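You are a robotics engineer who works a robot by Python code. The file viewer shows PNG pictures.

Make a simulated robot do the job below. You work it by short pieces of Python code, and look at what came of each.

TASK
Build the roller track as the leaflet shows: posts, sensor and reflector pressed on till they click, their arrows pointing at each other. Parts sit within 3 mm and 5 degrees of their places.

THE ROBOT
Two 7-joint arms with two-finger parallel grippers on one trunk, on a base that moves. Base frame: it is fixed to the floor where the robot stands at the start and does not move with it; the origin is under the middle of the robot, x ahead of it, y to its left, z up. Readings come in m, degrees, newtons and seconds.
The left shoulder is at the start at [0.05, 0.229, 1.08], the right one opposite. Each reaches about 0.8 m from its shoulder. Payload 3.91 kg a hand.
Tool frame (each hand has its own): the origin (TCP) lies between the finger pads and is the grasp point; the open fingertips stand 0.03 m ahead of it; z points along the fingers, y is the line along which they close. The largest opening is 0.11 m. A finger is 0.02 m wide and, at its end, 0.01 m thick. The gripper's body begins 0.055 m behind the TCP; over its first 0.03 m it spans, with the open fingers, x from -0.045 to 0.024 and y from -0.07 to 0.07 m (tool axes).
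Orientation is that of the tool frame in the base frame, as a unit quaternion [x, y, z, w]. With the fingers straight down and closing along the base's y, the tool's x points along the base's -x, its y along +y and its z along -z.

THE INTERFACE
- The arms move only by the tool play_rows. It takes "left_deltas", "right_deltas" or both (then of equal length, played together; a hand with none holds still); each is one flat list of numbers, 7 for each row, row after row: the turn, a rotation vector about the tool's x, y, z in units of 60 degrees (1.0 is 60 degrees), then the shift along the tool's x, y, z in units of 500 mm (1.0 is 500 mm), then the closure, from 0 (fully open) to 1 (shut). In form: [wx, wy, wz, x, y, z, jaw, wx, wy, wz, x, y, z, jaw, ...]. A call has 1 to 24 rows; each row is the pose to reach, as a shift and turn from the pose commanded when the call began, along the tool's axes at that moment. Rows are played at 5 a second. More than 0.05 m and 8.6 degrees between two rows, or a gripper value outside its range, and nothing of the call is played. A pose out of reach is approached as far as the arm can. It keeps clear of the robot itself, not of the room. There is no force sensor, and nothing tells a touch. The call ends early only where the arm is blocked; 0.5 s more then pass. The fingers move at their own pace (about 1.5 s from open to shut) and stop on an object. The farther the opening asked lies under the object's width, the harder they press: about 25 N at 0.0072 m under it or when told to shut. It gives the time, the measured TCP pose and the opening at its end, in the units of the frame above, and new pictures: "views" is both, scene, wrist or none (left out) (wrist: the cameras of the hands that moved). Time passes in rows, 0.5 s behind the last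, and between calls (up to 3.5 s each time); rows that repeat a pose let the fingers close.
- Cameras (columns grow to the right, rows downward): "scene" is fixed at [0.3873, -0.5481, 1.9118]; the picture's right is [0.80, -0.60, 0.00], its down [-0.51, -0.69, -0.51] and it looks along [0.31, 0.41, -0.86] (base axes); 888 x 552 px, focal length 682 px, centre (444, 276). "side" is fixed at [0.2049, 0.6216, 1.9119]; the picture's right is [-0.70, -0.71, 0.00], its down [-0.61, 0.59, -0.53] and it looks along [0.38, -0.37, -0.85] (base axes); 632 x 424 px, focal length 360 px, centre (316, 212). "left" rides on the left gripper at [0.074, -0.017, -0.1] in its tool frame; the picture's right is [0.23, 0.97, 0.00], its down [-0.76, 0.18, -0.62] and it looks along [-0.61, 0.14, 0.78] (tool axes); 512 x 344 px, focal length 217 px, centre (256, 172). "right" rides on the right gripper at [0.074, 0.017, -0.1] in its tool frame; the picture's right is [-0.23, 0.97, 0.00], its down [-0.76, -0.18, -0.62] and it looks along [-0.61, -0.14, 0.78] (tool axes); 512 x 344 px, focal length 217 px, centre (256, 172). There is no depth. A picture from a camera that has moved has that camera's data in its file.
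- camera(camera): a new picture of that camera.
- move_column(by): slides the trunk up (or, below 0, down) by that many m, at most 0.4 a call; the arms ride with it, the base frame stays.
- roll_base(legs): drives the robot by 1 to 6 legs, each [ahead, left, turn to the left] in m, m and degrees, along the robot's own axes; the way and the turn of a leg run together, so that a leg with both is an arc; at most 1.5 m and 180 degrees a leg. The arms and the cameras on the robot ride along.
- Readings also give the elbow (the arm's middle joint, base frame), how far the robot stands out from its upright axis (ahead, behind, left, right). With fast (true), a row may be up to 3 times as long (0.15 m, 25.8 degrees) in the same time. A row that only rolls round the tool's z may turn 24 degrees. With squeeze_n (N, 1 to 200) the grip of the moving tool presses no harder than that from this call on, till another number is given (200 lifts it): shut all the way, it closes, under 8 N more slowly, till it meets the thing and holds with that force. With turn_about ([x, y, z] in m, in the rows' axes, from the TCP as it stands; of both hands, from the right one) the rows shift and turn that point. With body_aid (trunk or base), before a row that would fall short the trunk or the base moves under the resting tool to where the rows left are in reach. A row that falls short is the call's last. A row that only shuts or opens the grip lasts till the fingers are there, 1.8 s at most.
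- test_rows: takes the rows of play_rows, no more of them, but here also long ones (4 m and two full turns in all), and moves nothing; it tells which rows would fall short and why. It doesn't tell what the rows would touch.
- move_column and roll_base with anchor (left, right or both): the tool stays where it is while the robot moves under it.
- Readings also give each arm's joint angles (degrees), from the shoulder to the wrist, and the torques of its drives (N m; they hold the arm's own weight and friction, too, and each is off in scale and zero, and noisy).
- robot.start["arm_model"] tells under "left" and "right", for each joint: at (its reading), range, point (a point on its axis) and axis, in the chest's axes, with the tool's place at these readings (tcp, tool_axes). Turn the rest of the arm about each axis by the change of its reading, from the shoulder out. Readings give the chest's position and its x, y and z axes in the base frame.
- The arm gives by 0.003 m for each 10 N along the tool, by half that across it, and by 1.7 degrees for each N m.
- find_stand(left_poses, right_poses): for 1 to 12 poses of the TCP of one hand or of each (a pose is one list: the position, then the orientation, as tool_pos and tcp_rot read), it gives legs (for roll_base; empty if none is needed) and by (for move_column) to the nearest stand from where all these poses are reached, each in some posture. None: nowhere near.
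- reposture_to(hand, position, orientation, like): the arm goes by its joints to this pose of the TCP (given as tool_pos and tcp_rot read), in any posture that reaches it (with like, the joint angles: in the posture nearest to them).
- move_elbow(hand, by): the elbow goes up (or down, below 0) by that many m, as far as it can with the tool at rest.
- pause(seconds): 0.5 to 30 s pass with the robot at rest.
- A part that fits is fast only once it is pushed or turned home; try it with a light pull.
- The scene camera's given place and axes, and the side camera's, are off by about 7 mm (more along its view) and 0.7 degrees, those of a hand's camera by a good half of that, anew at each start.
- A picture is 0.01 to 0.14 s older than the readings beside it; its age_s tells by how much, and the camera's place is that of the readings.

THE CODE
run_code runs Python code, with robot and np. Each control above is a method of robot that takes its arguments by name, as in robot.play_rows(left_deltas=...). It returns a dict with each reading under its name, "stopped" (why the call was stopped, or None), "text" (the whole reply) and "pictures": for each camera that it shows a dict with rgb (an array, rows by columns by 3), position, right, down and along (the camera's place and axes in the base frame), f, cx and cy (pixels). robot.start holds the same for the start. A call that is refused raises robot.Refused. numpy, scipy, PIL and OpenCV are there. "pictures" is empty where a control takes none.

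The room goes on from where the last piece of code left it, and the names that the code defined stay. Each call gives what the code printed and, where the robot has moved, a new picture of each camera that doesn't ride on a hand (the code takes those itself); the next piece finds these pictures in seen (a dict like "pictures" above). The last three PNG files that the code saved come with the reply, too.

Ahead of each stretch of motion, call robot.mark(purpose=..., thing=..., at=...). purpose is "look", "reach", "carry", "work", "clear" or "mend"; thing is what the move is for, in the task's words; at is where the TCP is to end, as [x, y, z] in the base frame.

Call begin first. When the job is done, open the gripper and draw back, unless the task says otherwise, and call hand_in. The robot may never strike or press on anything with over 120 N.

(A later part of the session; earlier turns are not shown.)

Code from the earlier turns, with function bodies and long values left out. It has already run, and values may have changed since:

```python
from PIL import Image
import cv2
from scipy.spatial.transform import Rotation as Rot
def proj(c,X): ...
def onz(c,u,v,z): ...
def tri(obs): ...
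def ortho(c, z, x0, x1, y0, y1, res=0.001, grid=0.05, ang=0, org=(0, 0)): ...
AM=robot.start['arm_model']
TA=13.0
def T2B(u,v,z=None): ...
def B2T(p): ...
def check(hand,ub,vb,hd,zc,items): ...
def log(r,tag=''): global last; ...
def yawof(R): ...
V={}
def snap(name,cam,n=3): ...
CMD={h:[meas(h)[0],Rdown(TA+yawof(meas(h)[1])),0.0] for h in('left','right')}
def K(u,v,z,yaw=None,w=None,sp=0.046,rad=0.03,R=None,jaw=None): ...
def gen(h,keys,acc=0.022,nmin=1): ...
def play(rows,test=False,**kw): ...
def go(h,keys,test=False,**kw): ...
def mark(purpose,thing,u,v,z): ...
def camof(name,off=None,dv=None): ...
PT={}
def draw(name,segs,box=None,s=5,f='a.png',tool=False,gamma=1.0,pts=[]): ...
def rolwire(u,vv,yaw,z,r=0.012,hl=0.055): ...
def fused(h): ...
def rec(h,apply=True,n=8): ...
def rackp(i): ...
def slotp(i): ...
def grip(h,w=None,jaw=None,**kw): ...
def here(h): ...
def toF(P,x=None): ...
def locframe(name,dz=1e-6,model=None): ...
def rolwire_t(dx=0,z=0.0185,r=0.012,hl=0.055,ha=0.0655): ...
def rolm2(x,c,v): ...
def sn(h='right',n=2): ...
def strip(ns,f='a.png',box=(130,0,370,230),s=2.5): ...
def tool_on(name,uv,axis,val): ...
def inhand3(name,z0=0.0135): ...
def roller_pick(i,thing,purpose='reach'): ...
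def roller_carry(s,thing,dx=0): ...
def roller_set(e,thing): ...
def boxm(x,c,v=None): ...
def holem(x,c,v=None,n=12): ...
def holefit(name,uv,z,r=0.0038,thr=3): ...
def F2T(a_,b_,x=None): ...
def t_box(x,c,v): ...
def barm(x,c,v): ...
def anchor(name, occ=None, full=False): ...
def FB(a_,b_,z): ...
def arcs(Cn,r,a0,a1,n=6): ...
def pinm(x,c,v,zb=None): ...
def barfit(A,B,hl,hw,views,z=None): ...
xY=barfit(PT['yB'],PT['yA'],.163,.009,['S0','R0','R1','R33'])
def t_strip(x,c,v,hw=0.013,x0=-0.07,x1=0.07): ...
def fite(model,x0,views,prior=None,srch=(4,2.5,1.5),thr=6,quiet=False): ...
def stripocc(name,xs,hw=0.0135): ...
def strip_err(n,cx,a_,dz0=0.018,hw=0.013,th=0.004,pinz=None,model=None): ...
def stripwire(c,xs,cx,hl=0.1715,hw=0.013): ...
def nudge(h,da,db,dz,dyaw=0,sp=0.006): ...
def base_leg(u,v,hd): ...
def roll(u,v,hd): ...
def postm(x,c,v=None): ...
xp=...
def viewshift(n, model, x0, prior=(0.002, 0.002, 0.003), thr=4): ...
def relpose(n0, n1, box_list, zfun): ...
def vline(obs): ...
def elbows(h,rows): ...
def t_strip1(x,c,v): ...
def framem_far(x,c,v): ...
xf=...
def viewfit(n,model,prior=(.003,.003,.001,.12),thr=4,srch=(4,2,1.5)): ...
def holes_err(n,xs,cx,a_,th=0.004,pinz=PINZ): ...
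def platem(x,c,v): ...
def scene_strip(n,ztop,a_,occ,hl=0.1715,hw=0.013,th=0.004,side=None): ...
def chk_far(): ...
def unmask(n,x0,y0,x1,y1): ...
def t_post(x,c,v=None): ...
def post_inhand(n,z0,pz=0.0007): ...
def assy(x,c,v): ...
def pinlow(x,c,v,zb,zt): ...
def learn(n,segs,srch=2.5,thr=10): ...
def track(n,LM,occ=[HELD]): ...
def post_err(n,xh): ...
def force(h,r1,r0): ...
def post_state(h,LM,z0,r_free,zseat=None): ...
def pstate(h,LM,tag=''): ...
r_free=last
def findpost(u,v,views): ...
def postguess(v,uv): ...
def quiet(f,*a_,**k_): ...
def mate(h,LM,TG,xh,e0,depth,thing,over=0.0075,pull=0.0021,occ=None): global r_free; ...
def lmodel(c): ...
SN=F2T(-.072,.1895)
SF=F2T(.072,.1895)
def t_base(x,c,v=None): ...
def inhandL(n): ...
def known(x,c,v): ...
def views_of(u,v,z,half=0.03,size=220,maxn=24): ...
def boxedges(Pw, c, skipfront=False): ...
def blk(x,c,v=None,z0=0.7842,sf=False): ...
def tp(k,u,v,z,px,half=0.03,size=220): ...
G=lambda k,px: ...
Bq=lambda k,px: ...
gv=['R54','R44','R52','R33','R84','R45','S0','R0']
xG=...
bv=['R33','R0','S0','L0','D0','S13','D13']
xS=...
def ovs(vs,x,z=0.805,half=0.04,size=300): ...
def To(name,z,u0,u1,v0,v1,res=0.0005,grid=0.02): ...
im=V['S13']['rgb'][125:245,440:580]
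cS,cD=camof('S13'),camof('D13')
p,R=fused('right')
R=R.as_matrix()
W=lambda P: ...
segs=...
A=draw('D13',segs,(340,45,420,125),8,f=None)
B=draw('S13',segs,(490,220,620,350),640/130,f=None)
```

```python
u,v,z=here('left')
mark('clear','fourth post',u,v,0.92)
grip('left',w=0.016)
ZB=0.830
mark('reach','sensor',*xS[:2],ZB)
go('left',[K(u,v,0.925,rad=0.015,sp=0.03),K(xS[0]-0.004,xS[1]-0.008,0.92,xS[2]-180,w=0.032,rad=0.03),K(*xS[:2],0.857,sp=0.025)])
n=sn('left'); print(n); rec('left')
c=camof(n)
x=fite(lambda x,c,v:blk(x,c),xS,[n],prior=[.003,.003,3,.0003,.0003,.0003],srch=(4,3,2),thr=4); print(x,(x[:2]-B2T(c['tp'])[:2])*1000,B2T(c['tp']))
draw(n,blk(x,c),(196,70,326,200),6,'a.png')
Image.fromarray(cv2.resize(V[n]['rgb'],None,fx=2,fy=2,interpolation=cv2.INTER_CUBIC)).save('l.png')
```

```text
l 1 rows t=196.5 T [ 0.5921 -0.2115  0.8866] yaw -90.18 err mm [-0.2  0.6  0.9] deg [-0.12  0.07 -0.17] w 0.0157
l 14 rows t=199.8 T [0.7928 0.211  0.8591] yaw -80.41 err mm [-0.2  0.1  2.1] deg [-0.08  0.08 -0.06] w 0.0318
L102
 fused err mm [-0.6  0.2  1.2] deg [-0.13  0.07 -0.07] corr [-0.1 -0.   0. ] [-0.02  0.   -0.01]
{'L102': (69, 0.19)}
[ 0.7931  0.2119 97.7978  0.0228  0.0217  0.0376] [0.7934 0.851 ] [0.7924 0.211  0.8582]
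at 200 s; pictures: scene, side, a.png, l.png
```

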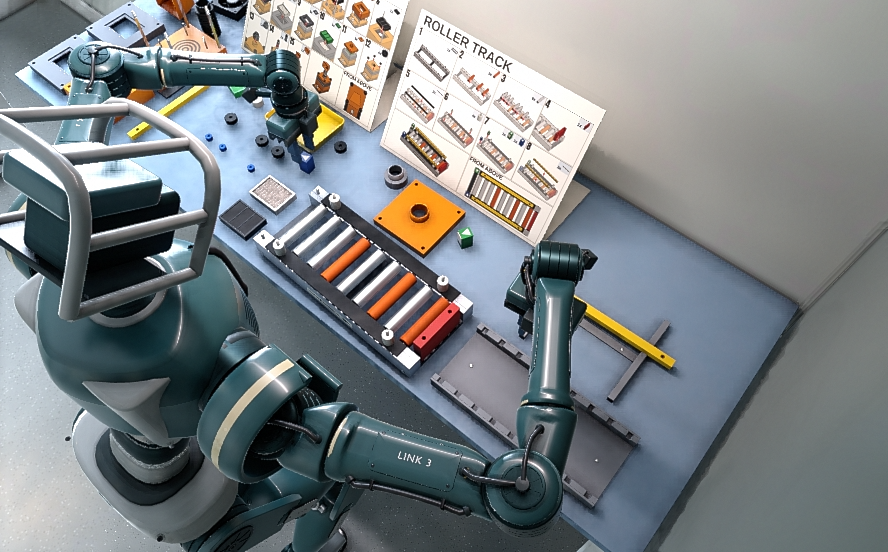

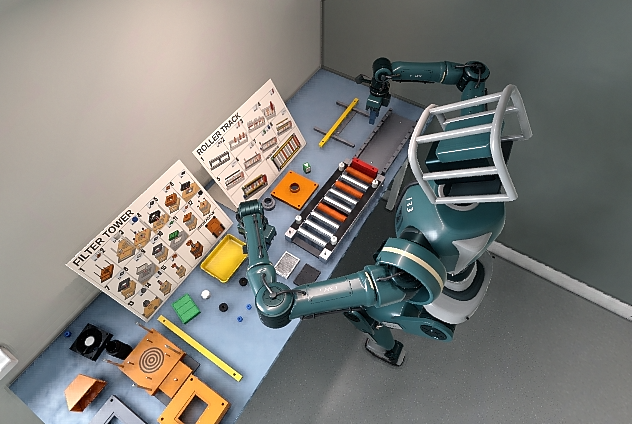

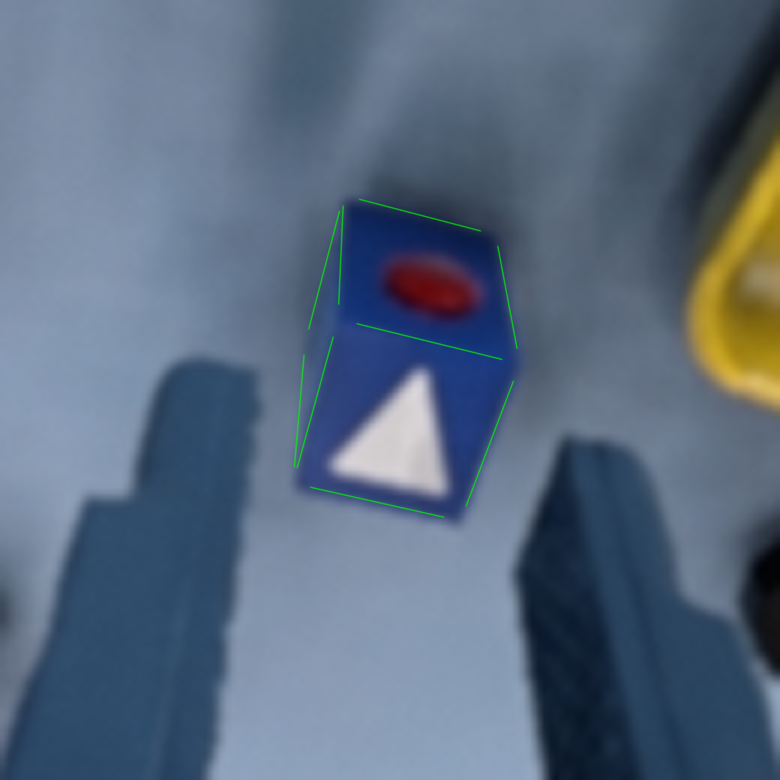

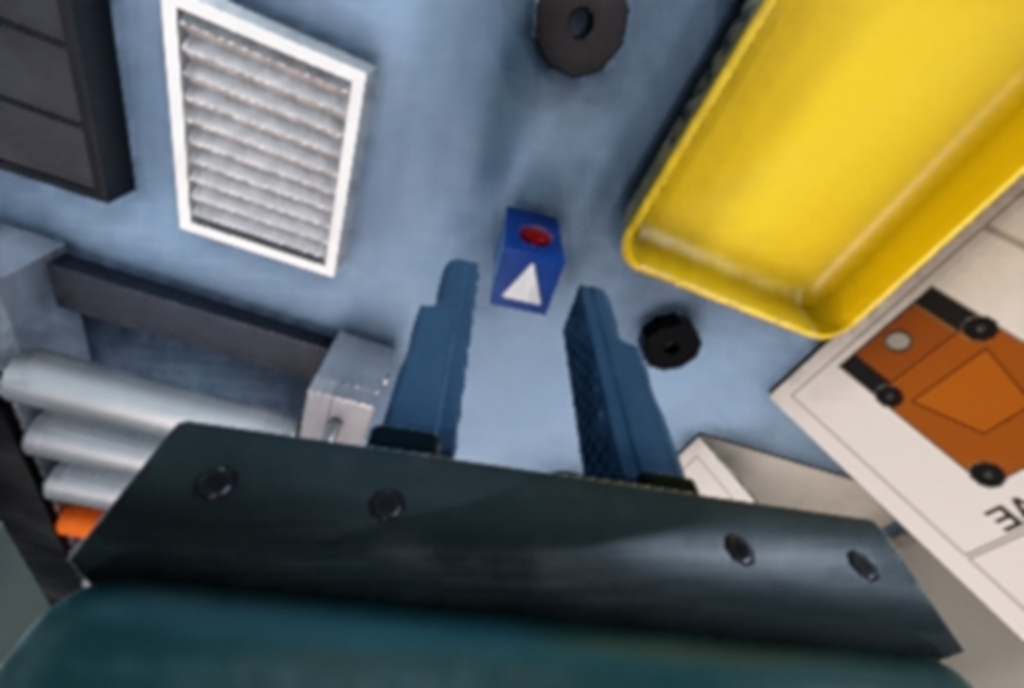

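```python
x2=fite(lambda x,c,v:blk(x,c),x,[n,'S0','R33','R0'],prior=[.003,.003,3,.002,.002,.002],srch=(3,2),thr=3); print(x2)
u,v,z=here('left'); d=x[:2]-B2T(c['tp'])[:2]
go('left',[K(u+.7*d[0],v+.7*d[1],ZB,-82,w=0.030,sp=0.014)])
grip('left',jaw=1.0); rec('left',False)
n=sn('left'); print(n); c=camof(n); print(B2T(c['tp']))
def t_blk(x,c,v=None,dims=None,sf=False):
    dx,dy,zb,yw,tx=x[:5]; L,W,H=dims if dims is not None else x[5:8]
    Rr=Rot.from_euler('y',tx,degrees=True)*Rot.from_euler('z',yw,degrees=True)
    return boxedges([c['tp']+c['tR']@(np.array([dx,dy,zb])+Rr.apply([i*L/2,j*W/2,-k*H])) for i in(-1,1) for j in(-1,1) for k in(0,1)],c,sf)
zbS=B2T(c['tp'])[2]-0.7842
xi=fite(lambda x,c,v:t_blk(x,c,dims=x2[3:6]),[0,0,zbS,0,0],[n],prior=[.002,.001,.0005,1,1],srch=(3,2),thr=3); print(xi)
draw(n,t_blk(xi,c,dims=x2[3:6]),(196,70,326,200),6,'a.png');None
```

```text
{'L102': (78, 0.17), 'S0': (31, 0.13), 'R33': (48, 0.33), 'R0': (30, 0.16)}
[ 0.7932  0.2114 98.0107  0.0237  0.0218  0.0374]
l 3 rows t=200.9 T [0.7943 0.2124 0.8315] yaw -82.06 err mm [0.9 0.9 1.5] deg [ 0.23 -0.25 -0.06] w 0.0305
l 1 rows t=201.4 T [0.7944 0.2125 0.8315] yaw -82.06 err mm [0.9 1.  1.5] deg [ 0.23 -0.25 -0.06] w 0.0208
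 fused err mm [0.6 0.3 2.1] deg [ 0.16 -0.21 -0.03] corr [0.1 0.  0.2] [ 0.   -0.03 -0.  ]
L103
[0.7941 0.2117 0.8321]
{'L103': (47, 0.19)}
[-0.0007 -0.0003  0.0483 -1.0418  0.6501]
at 201 s; pictures: scene, side, a.png
```

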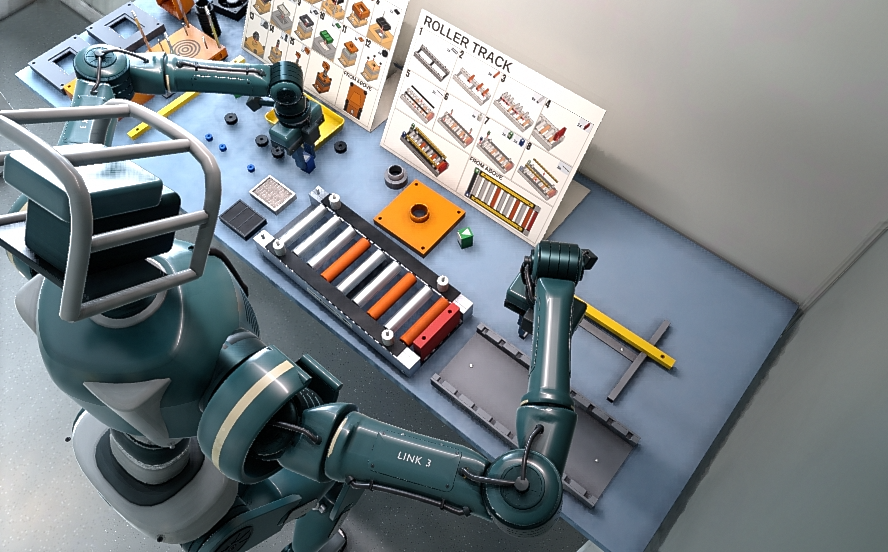

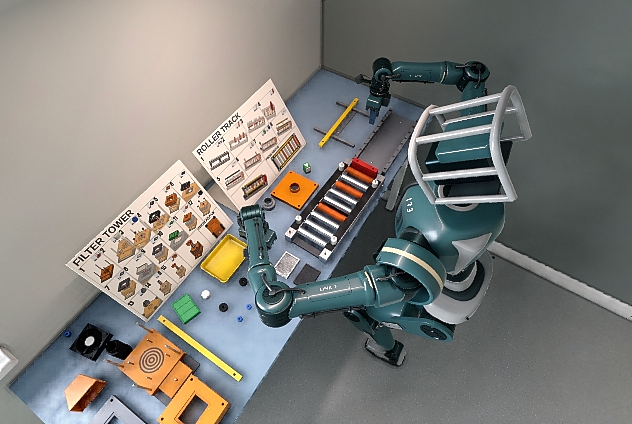

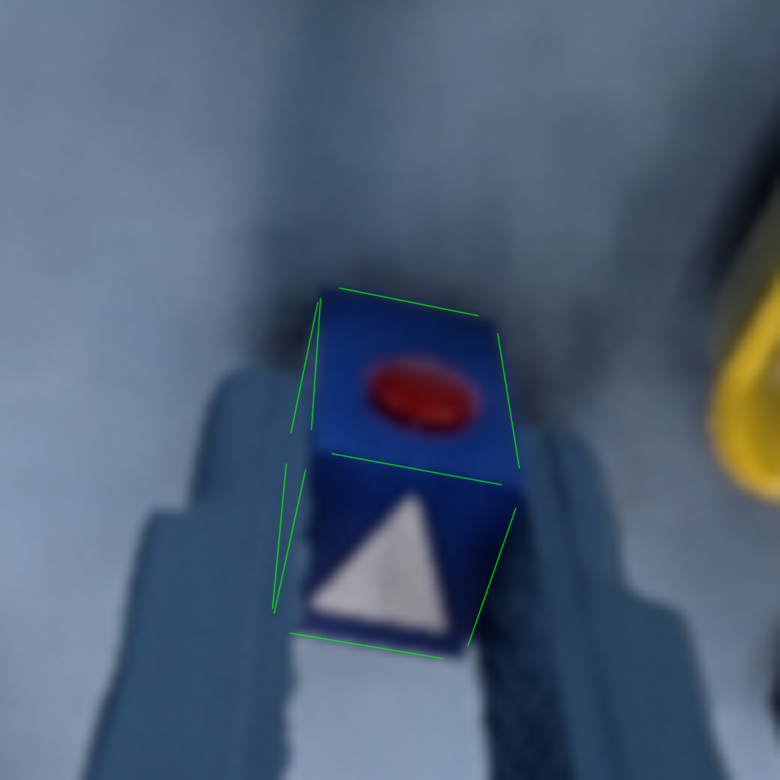

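```python
SN=F2T(-.072,.189); SF=F2T(.072,.189)
mark('carry','sensor',*SN,0.8755)
u,v,z=here('left')
ks=[K(u-0.005,v-0.002,0.91,-92,rad=0.04),K(SN[0]+0.008,SN[1]+0.004,0.93,-178,rad=0.02),K(*SN,0.9125,-180.9,sp=0.02)]
go('left',ks,test=True)
go('left',ks)
rec('left'); n=sn('left'); print(n); c=camof(n); print(B2T(c['tp']))
def known(x,c,v):
    o=list(lmodel(c))
    for ab in[(.072,.138),(.072,-.142),(-.072,.138),(-.072,-.142)]: o+=postm([*F2T(*ab),0.834,*xp[3:]],c)
    return np.array(o)
spin=lambda s,c:pinm([s*.072,.189,xf[3]+.0131,.003,.002],c,None)
draw(n,list(known(None,c,None))+spin(-1,c)+spin(1,c)+t_blk(xi,c,dims=x2[3:6]),(0,0,512,344),2.5,'l.png')
A=draw(n,list(known(None,c,None))+spin(-1,c)+t_blk(xi,c,dims=x2[3:6]),(216,70,316,190),7,f=None,gamma=0.7)
B=draw(n,[],(216,70,316,190),7,f=None,gamma=0.7)
Image.fromarray(np.hstack([A,B])).save('a.png')
```

```text
14 rows every row is in reach
l 14 rows t=204.6 T [0.5971 0.1191 0.9128] yaw -180.95 err mm [-0.8 -0.1  0.3] deg [ 0.1  -0.13 -0.05] w 0.0209
 fused err mm [-0.9 -0.2  0.1] deg [ 0.12 -0.12  0.  ] corr [-0.2 -0.   0.2] [ 0.01 -0.05  0.  ]
L104
[0.597  0.119  0.9126]
at 205 s; pictures: scene, side, l.png, a.png
```

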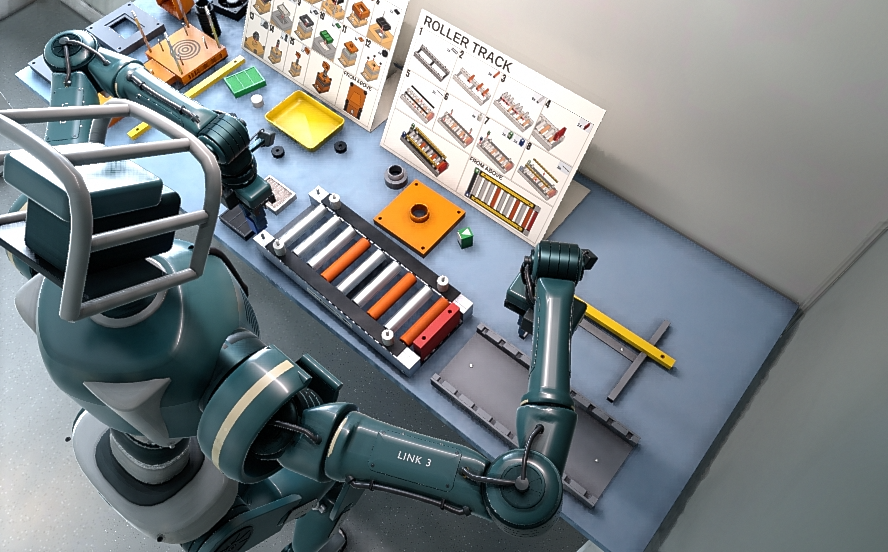

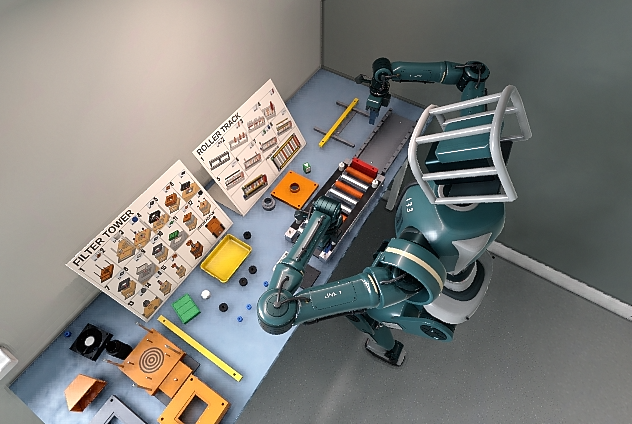

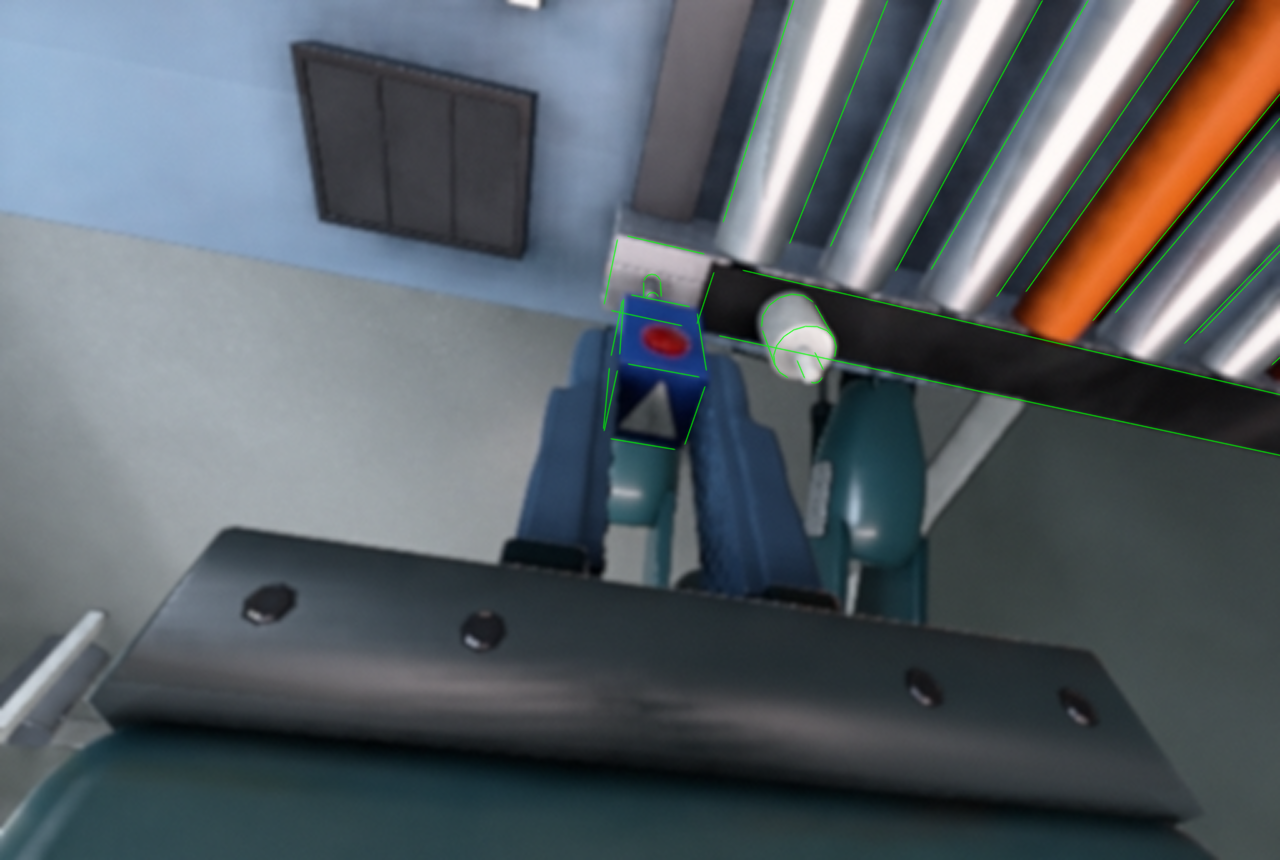

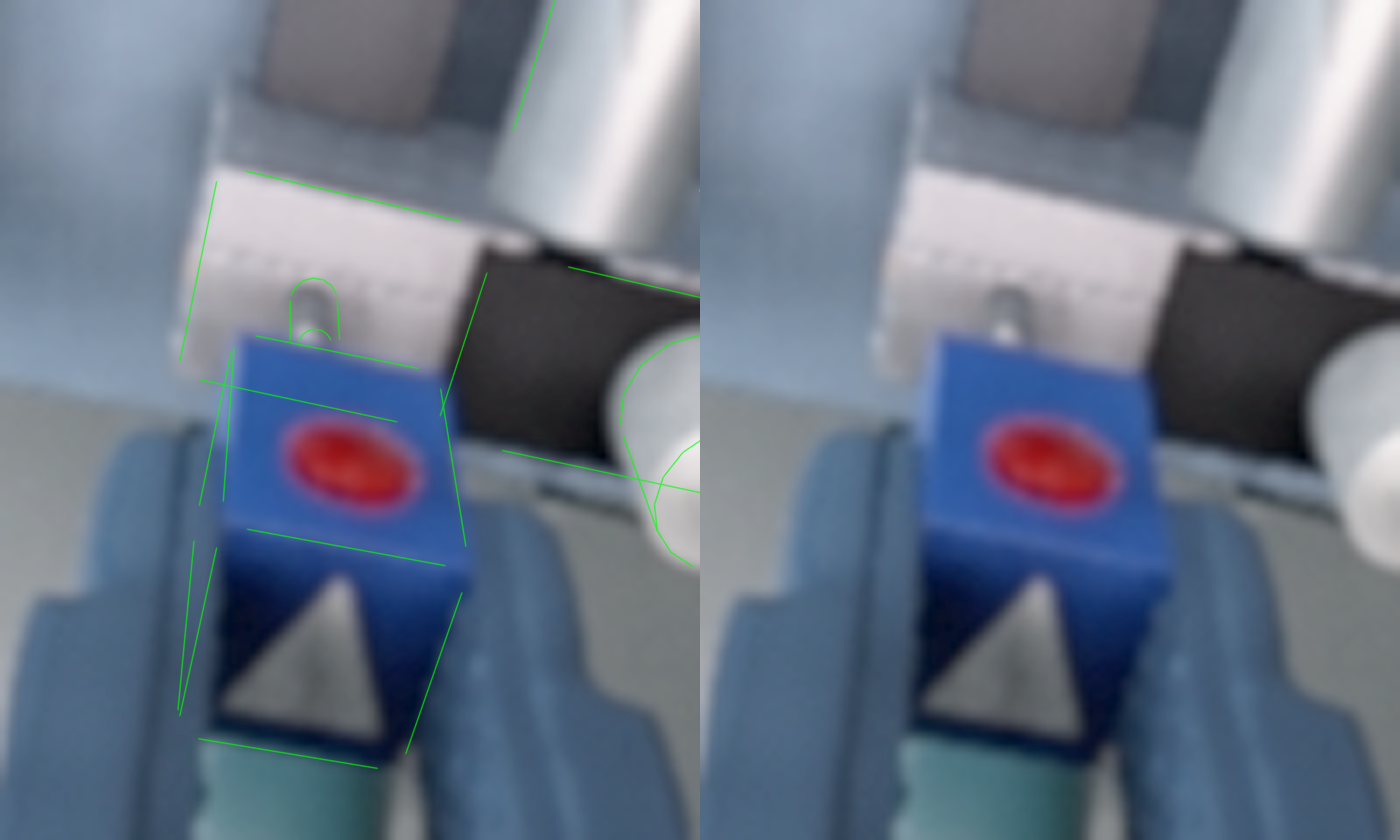

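```python
xj=fite(lambda x,c,v:t_blk(x,c),[0,0,zbS,0,0,0.0225,0.022,0.038],['L103','L104'],prior=[.002,.001,.0003,.7,.3,.002,.001,.002],srch=(3,2),thr=3); print(xj)
V[n]['occ']=[[(238,114),(290,120),(290,185),(238,185)]]
xq=fite(lambda x,c,v:pinlow(x,c,v,xf[3]+.0003,xf[3]+.008),[-.072,.189],[n],prior=[.002,.002],srch=(2.5,2,1.5),thr=3); print(xq)
print('NL post',toF(T2B(*fite(lambda x,c,v_:postm([x[0],x[1],0.834,*xp[3:]],c),F2T(-.072,.138),[n],prior=[.003,.003]),0.83)))
def endm(x,c,v):
    z=xf[3]; P=lambda a,b:FB(a+x[0],b+x[1],z)
    return [[P(-xf[5],.178),P(-xf[5],.201)],[P(-xf[5]-.002,xf[4]),P(-xf[6]+.002,xf[4])],[P(-xf[6],.198),P(-xf[6],.203)]]
print('rail end',fite(endm,[0,0],[n],prior=[.002,.002]))
print('base',toF(c['tp']+c['tR']@xj[:3]))
A=draw(n,pinlow(xq,c,None,xf[3]+.0003,xf[3]+.008)+t_blk(xj,c),(226,90,296,190),9,f='a.png',gamma=0.7)
```

```text
{'L103': (46, 0.21), 'L104': (46, 0.2)}
[-0.0002 -0.0001  0.0479  0.0262  0.0088  0.0225  0.0218  0.0384]
{'L104': (15, 0.15)}
[-0.0726  0.1895]
{'L104': (61, 0.31)}
NL post [-0.0715  0.1392  0.83  ]
{'L104': (22, 0.08)}
rail end [-0.0002  0.0015]
base [-0.073   0.189   0.8647]
at 205 s; pictures: a.png
```

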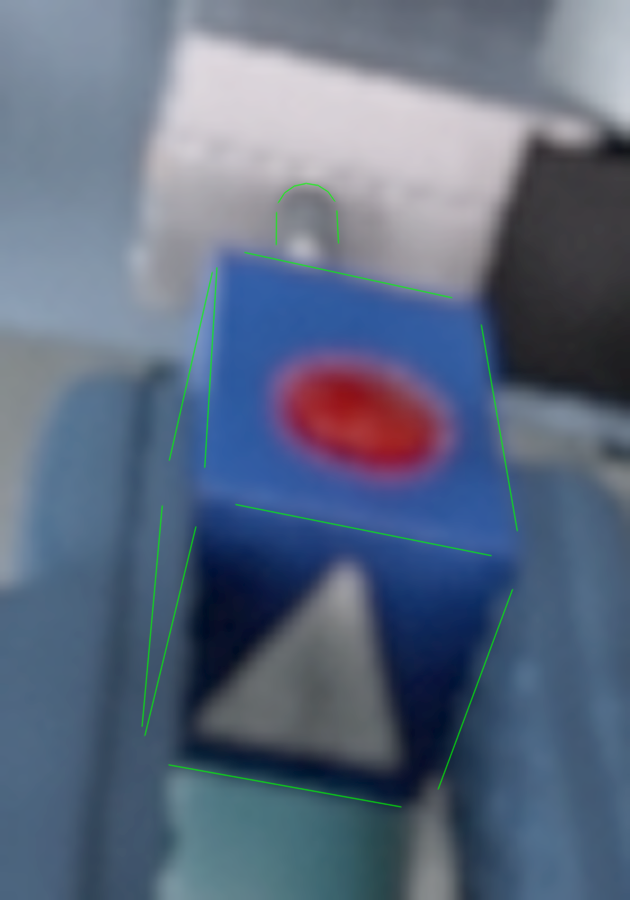

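```python
HELDB=[(236,100),(290,100),(292,185),(236,185)]
V[n]['occ']=[HELDB]
LM=learn(n,known(None,c,None),thr=8); print(len(LM))
TG=np.array([-.0723,.1896,xf[3]+.0131]); xh=np.array([-0.0001,0.0,0.0479,0]); e0=post_err(n,xh)
def stt(h,tag,occ):
    n=sn(h); quiet(track,n,LM,occ); c=camof(n); e=toF(c['tp']+c['tR']@xh[:3])-TG; dz=c['tp'][2]-CMD[h][0][2]
    print(tag,n,'base-tip mm',(e*1000).round(1),'z over cmd %.1f'%(dz*1000),'F',force(h,last,r_free)[0],'yaw %.2f'%yawof(Rot.from_matrix(c['tR']))); return n,e,dz
def slip(n,xj,sf=False):
    oc=V[n].pop('occ',[]); x=fite(lambda x,c,v:t_blk([xj[0],xj[1],x[0],xj[3],x[1]],c,dims=xj[5:8],sf=sf),[xj[2],xj[4]],[n],prior=[.003,.5],srch=(3,2),thr=3,quiet=True); V[n]['occ']=oc
    print(' slipped by mm %.1f tilt %.1f'%((xj[2]-x[0])*1000,x[1])); return xj[2]-x[0]
def start_on(h,e0,occ):
    global r_free,bias
    bias=[]; r_free=last
    quiet(go,h,[nudge(h,-e0[0],-e0[1],-0.004,0,0.014),nudge(h,-e0[0],-e0[1],-e0[2]+0.0025,0,0.01)])
    r_free=last; n,e,dz=stt(h,'tip',occ); bias.append(dz)
    assert np.abs(e[:2]).max()<0.0025
    quiet(go,h,[nudge(h,-.7*e[0],-.7*e[1],-0.0008,0,0.003),nudge(h,-.7*e[0],-.7*e[1],-e[2]-0.005,0,0.004)])
    n,e,dz=stt(h,'on',occ); assert dz-bias[0]<0.0028,'jammed'; bias.append(dz)
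    return n,e,dz
h='left'
n1,e,dz=start_on(h,e0,[HELDB]); slip(n1,xj); b_=np.mean(bias)
u,v,z=here(h); zs=z+dz-(0.0131+e[2]); mark('work','sensor',u,v,zs)
quiet(go,h,[K(u,v,zs-b_-0.0075,sp=0.005)])
n2,e1,dz=stt(h,'press',[HELDB]); sl=slip(n2,xj)
A=draw(n1,[],(216,70,316,190),6,f=None,gamma=0.7);B=draw(n2,[],(216,70,316,190),6,f=None,gamma=0.7)
Image.fromarray(np.hstack([A,B])).save('a.png')
```

```text
408
post base - pin tip mm [-0.6 -0.8 24. ]
tip L105 base-tip mm [0.5 0.1 3.5] z over cmd 0.9 F [0. 0. 0.] yaw -180.72
on L106 base-tip mm [ 0.9  0.4 -4.9] z over cmd 1.0 F [0.2 1.9 1.3] yaw -180.68
 slipped by mm -0.2 tilt 0.3
press L107 base-tip mm [  0.5  -0.  -12.3] z over cmd 9.2 F [-0.8  0.8 21.1] yaw -180.69
 slipped by mm 0.2 tilt 0.1
at 208 s; pictures: scene, side, a.png
```

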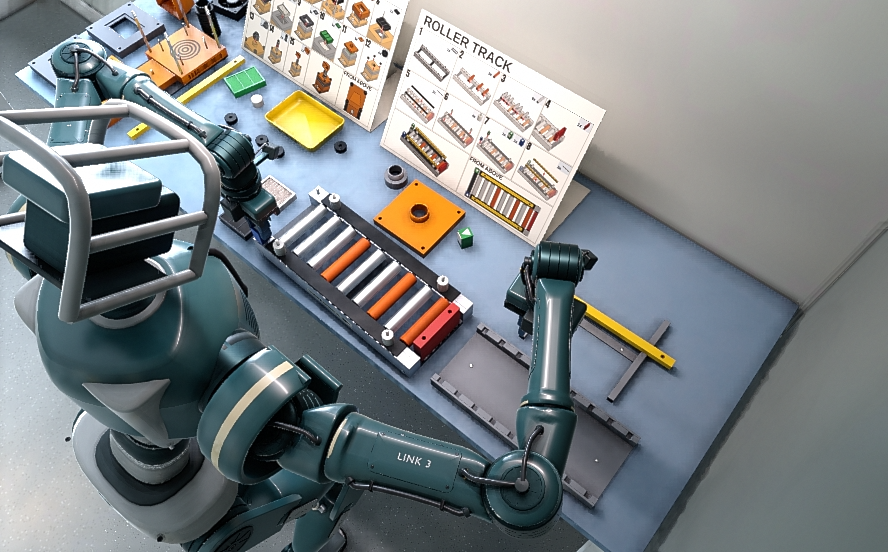

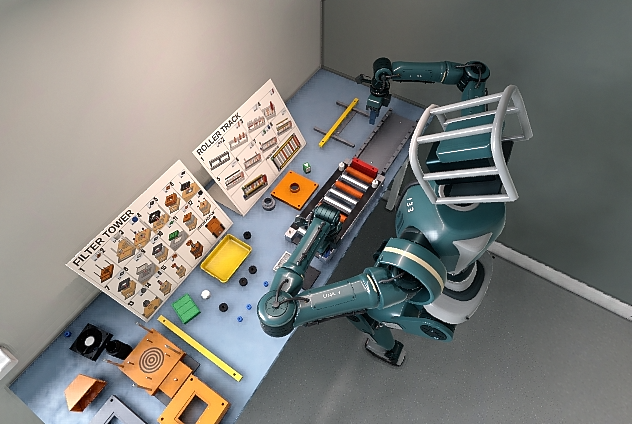

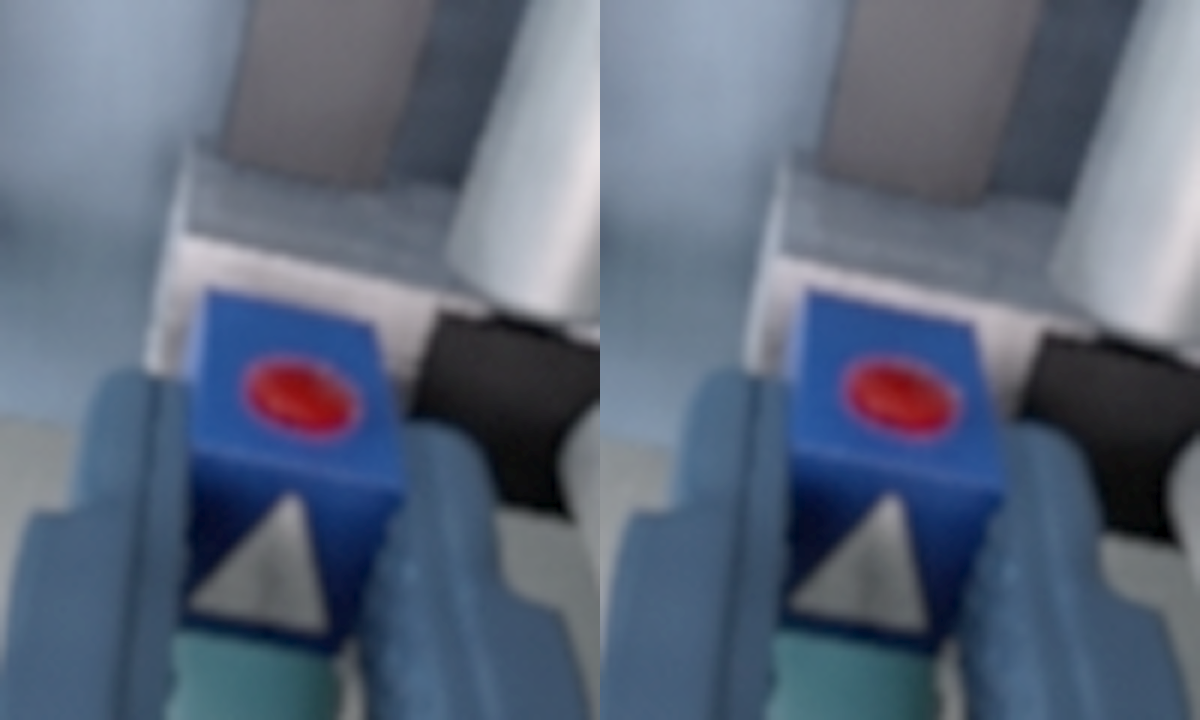

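```python
def lightpull(h,dz,e1,occ,pull=0.0021):
    u,v,z=here(h); zs=z+dz; b_=np.mean(bias)
    quiet(go,h,[K(u,v,zs-b_-0.001,sp=0.006,rad=0.0005),K(u,v,zs-b_+pull,sp=0.002)])
    n,e2,dz2=stt(h,'pull',occ); print('rose by mm %.1f, arm bent by %.1f'%((e2[2]-e1[2])*1000,(b_-dz2)*1000)); return n
n3=lightpull('left',dz,e1,[HELDB]); slip(n3,xj)
A=draw(n2,[],(216,70,316,190),6,f=None,gamma=0.7);B=draw(n3,[],(216,70,316,190),6,f=None,gamma=0.7)
Image.fromarray(np.hstack([A,B])).save('a.png')
```

```text
pull L108 base-tip mm [  0.5  -0.1 -12.4] z over cmd -1.2 F [ 3.9 -2.7 -6.1] yaw -180.67
rose by mm -0.1, arm bent by 2.2
 slipped by mm 0.2 tilt 0.1
at 208 s; pictures: scene, side, a.png
```

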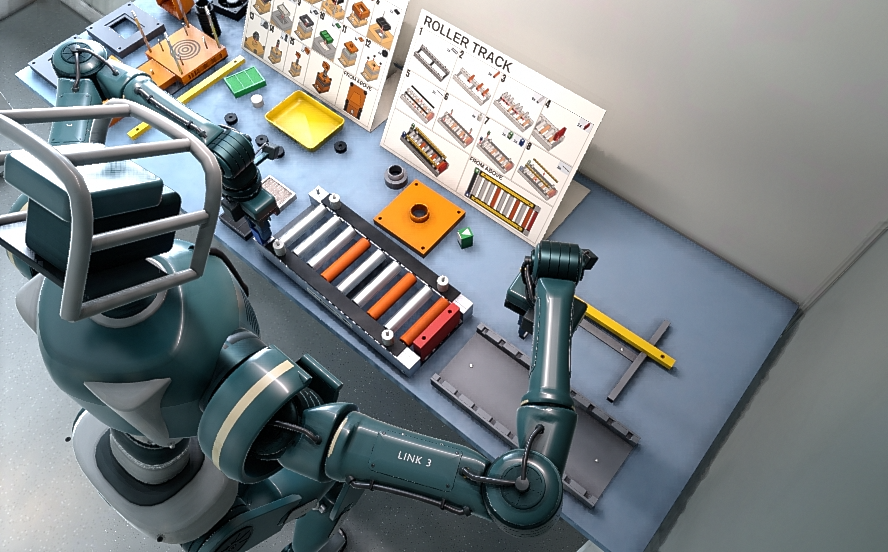

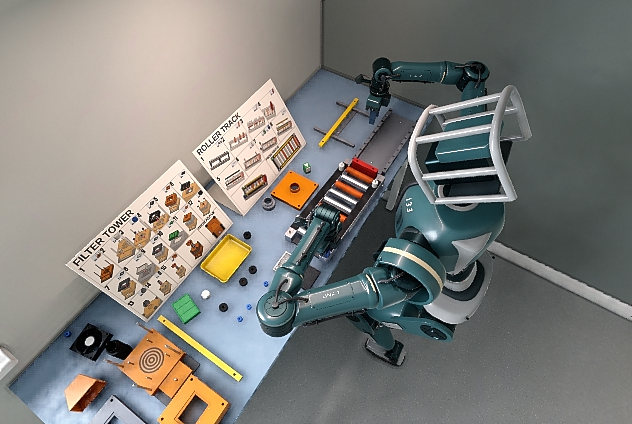

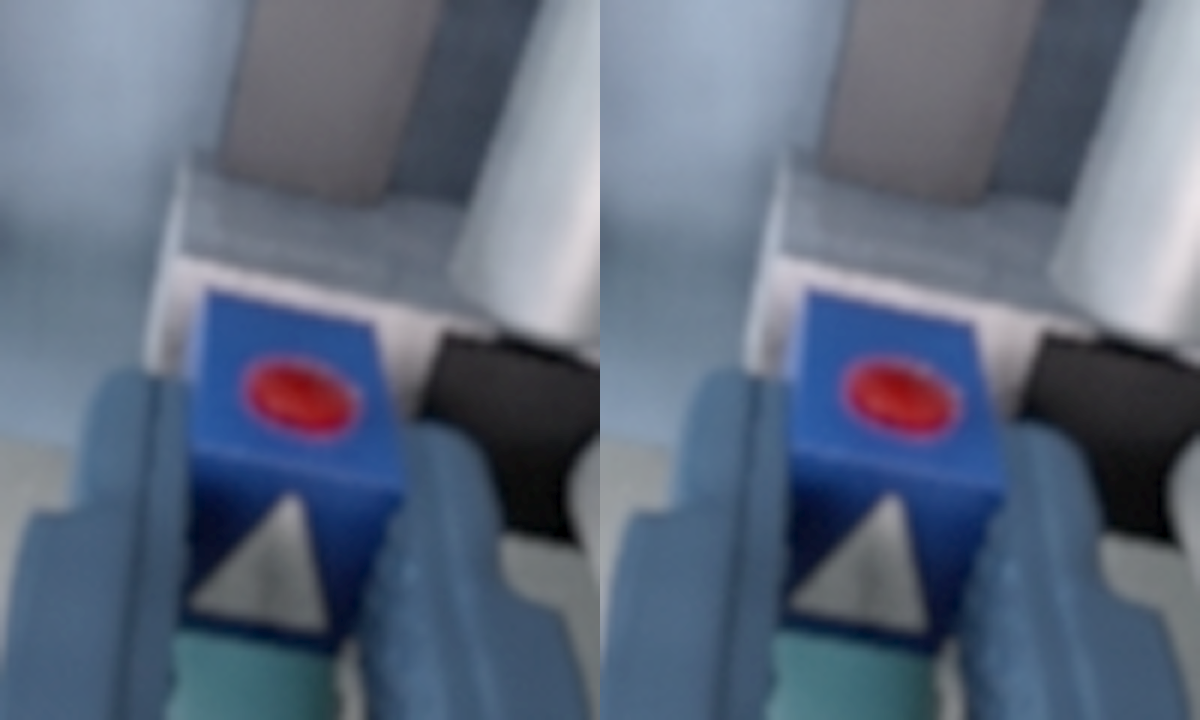

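```python
snap('S14','scene',3); snap('D14','side',3)
def gridcrop(name,box,s,step=10):
    x0,y0,x1,y1=box; im=cv2.resize(V[name]['rgb'][y0:y1,x0:x1],None,fx=s,fy=s,interpolation=cv2.INTER_CUBIC); ov=im.copy()
    for x in range((x0//step+1)*step,x1,step): cv2.line(ov,((x-x0)*s,0),((x-x0)*s,im.shape[0]),(255,0,255),1); cv2.putText(im,str(x),((x-x0)*s+2,12),0,0.4,(255,255,0),1)
    for y in range((y0//step+1)*step,y1,step): cv2.line(ov,(0,(y-y0)*s),(im.shape[1],(y-y0)*s),(255,0,255),1); cv2.putText(im,str(y),(2,(y-y0)*s-2),0,0.4,(255,255,0),1)
    return cv2.addWeighted(ov,0.25,im,0.75,0)
Image.fromarray(gridcrop('D14',(95,305,255,424),7)).save('a.png')
Image.fromarray(gridcrop('S14',(90,0,260,145),6)).save('b.png')
Image.fromarray(gridcrop('L95',(290,0,512,280),4,20)).save('c.png')
```

```text
at 208 s; pictures: a.png, b.png, c.png
```

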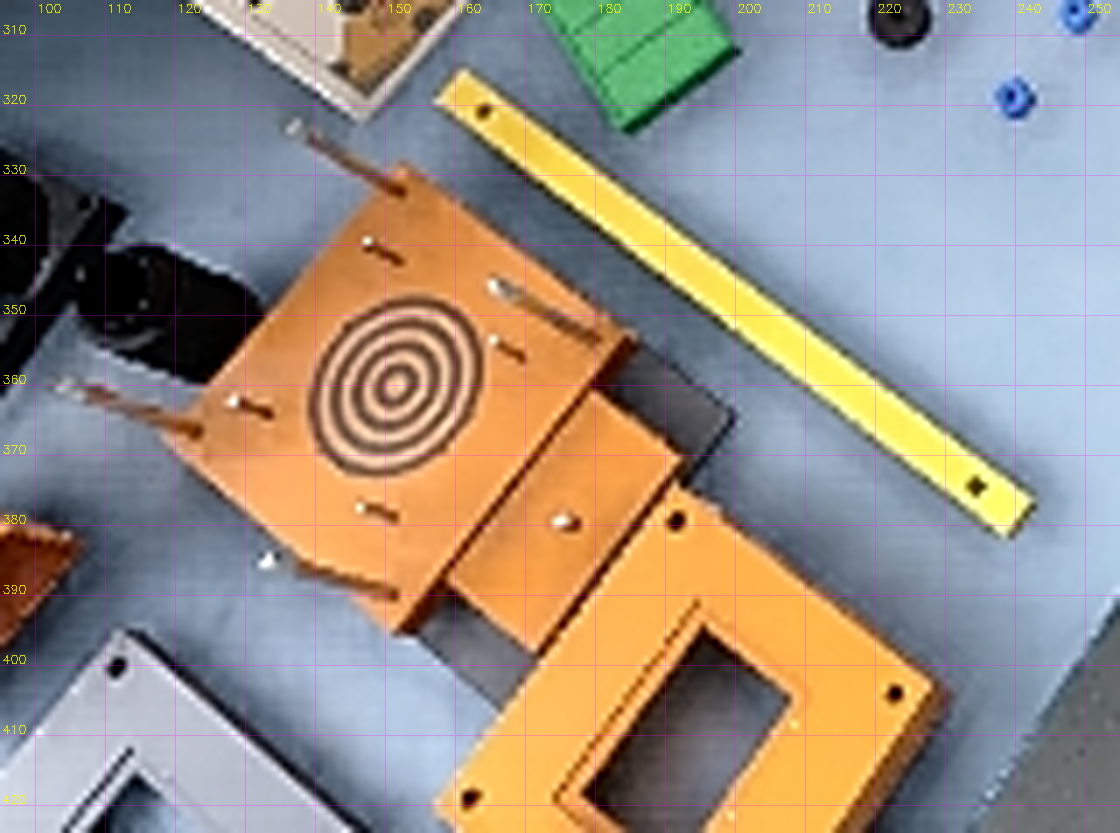

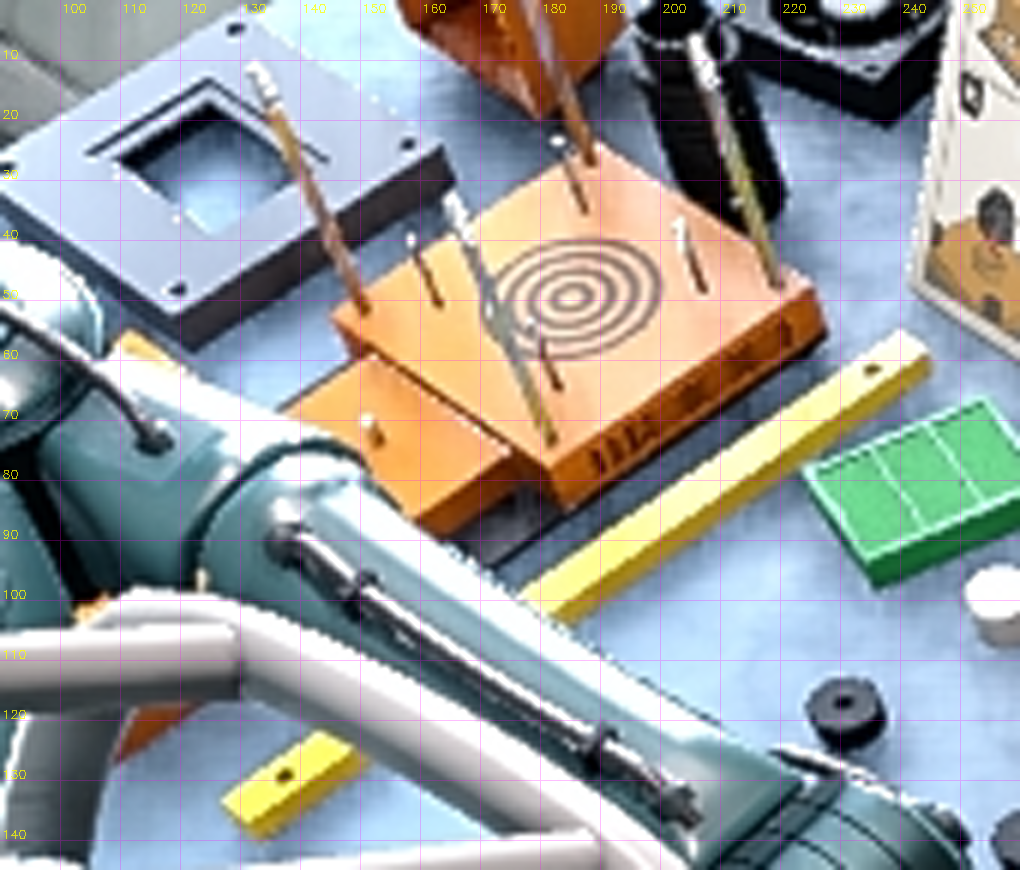

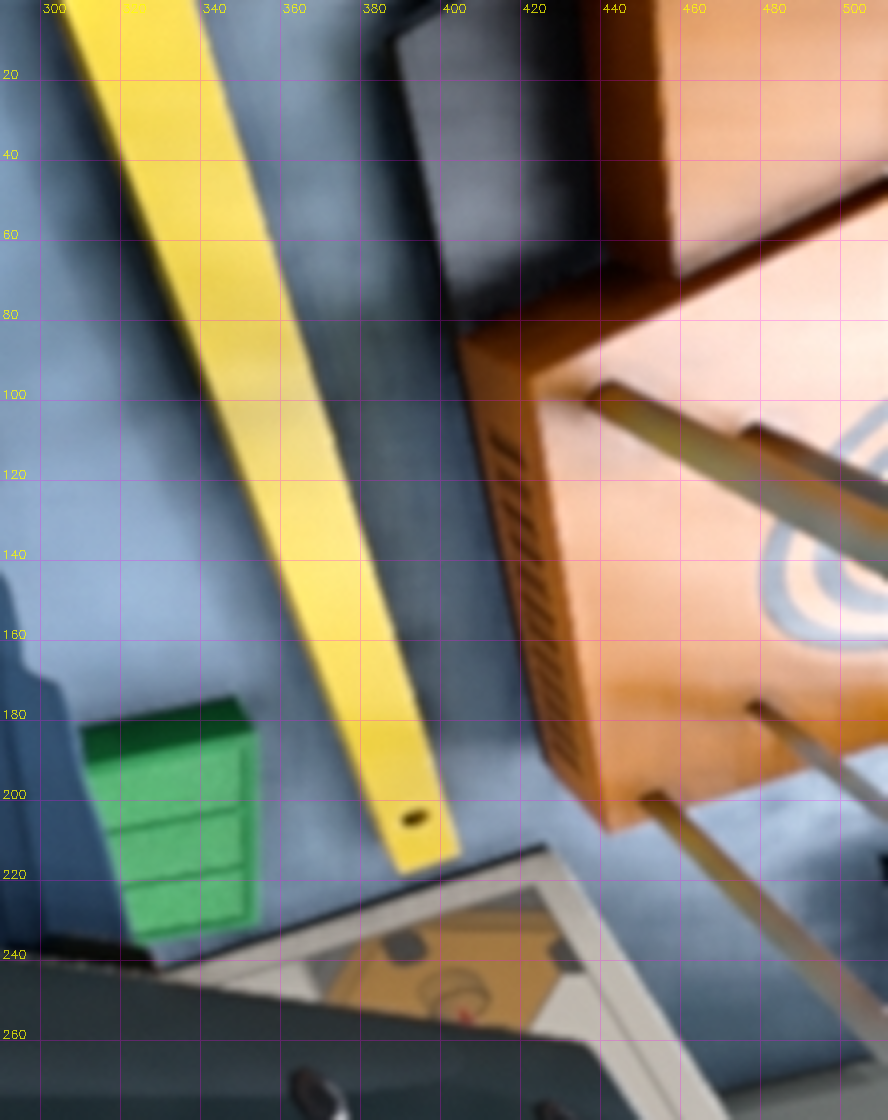

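```python
cS,cD,cL=camof('S14'),camof('D14'),camof('L95')
for nm,obs in [('rod near base',[(cS,181.8,73.5),(cD,180.5,353.5),(cL,441,99)]),('rod near top',[(cS,165,32.5),(cD,165.8,346)]),('rod far base',[(cS,219.5,47.5),(cD,152.5,332.3),(cL,452,199.5)]),('rod far top',[(cS,205.5,6.5),(cD,137,323.3)]),('base corner',[(cS,183,79),(cD,185.5,352.8),(cL,422,94)])]:
    t=tri(obs); print(nm,B2T(t[0]),t[1:])
print('housing hole',B2T(onz(cD,191.5,379.3,0.82)),B2T(onz(cD,222.8,404,0.82)))
print('leaflet corner',B2T(onz(cL,426,212,0.787)))
print(xY)
```

```text
rod near base [0.7843 0.6078 0.8175] ([[-0.2, 0.0], [-0.1, 0.2], [-1.5, 1.3]],)
rod near top [0.7861 0.6098 0.9281] ([[-0.2, 0.3], [-0.2, -0.2]],)
rod far base [0.8967 0.6099 0.8165] ([[0.1, 0.3], [-0.1, 0.3], [-0.1, 1.1]],)
rod far top [0.8957 0.6101 0.9284] ([[-0.5, 0.7], [-0.5, -0.5]],)
base corner [0.7772 0.5992 0.8115] ([[-0.7, -0.1], [-0.6, 0.1], [-3.9, 1.0]],)
housing hole [0.7094 0.6399 0.82  ] [0.5965 0.6388 0.82  ]
leaflet corner [0.9484 0.599  0.787 ]
[ 0.8865 -0.4515 92.0087  0.8095  0.162   0.0081]
at 208 s; pictures: none, as the robot has not moved
```

```python
xY2=barfit(PT['y2A'],PT['y2B'],0.162,0.008,['L95','L87','L1','D14','D0','S0'],z=0.7965)
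gY2=np.array([xY2[0]-0.045,xY2[1]-0.045*np.radians(xY2[2])]); print(gY2)
u,v,z=here('left')
mark('clear','sensor',u,v,0.92)
grip('left',w=0.032)
mark('reach','second yellow rail',*gY2,0.812)
ks=[K(u,v,0.925,rad=0.012,sp=0.03),K((u+gY2[0])/2,(v+gY2[1])/2,0.93,-90,rad=0.03),K(*gY2,0.92,xY2[2],w=0.026,rad=0.025),K(*gY2,0.885,sp=0.03)]
rows=gen('left',ks); elbows('left',rows); play({'left':rows},True)
```

```text
{'L95': (58, 0.19), 'L87': (61, 0.08), 'L1': (60, 0.23), 'D14': (84, 0.19), 'D0': (84, 0.19), 'S0': (83, 0.13)}
holes [0.7617 0.566  0.7971] 0.27048415677676396 0.279360611730759 
 edges [0.7616 0.5662 0.368  0.7972 0.1623 0.0085]
[0.7166 0.5659]
l 1 rows t=209.0 T [0.5982 0.1215 0.8781] yaw -180.83 err mm [0.1 1.6 0.6] deg [-0.14 -0.05  0.07] w 0.0316
[[  0.598   0.12    0.899   0.542   0.414   1.113   0.    137.217 -85.335 -97.898]
 [  0.604   0.144   0.926   0.517   0.431   1.123   0.    136.379 -88.058 -94.206]
 [  0.615   0.183   0.926   0.482   0.453   1.113   0.    134.59  -90.099 -87.533]
 [  0.625   0.222   0.927   0.451   0.467   1.104   0.    131.632 -92.196 -80.836]
 [  0.635   0.261   0.928   0.426   0.475   1.096   0.    127.616 -93.905 -73.93 ]
 [  0.646   0.3     0.929   0.407   0.48    1.091   0.    122.652 -95.111 -66.706]
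 [  0.656   0.339   0.93    0.394   0.483   1.088   0.    116.826 -95.866 -59.137]
 [  0.667   0.378   0.928   0.387   0.484   1.086   0.    110.193 -96.    -51.307]
 [  0.677   0.417   0.927   0.386   0.484   1.085   0.    102.719 -95.938 -43.259]
 [  0.687   0.456   0.925   0.39    0.483   1.084   0.     94.325 -95.848 -35.117]
 [  0.698   0.495   0.923   0.399   0.482   1.084   0.     84.83  -95.711 -27.065]
 [  0.708   0.534   0.921   0.414   0.479   1.084   0.     73.869 -95.401 -19.36 ]
 [  0.717   0.566   0.901   0.431   0.474   1.081   0.     63.637 -92.194 -13.599]
 [  0.717   0.566   0.885   0.43    0.474   1.077   0.     63.662 -89.787 -13.569]]
26 rows every row is in reach
at 209 s; pictures: scene, side
```

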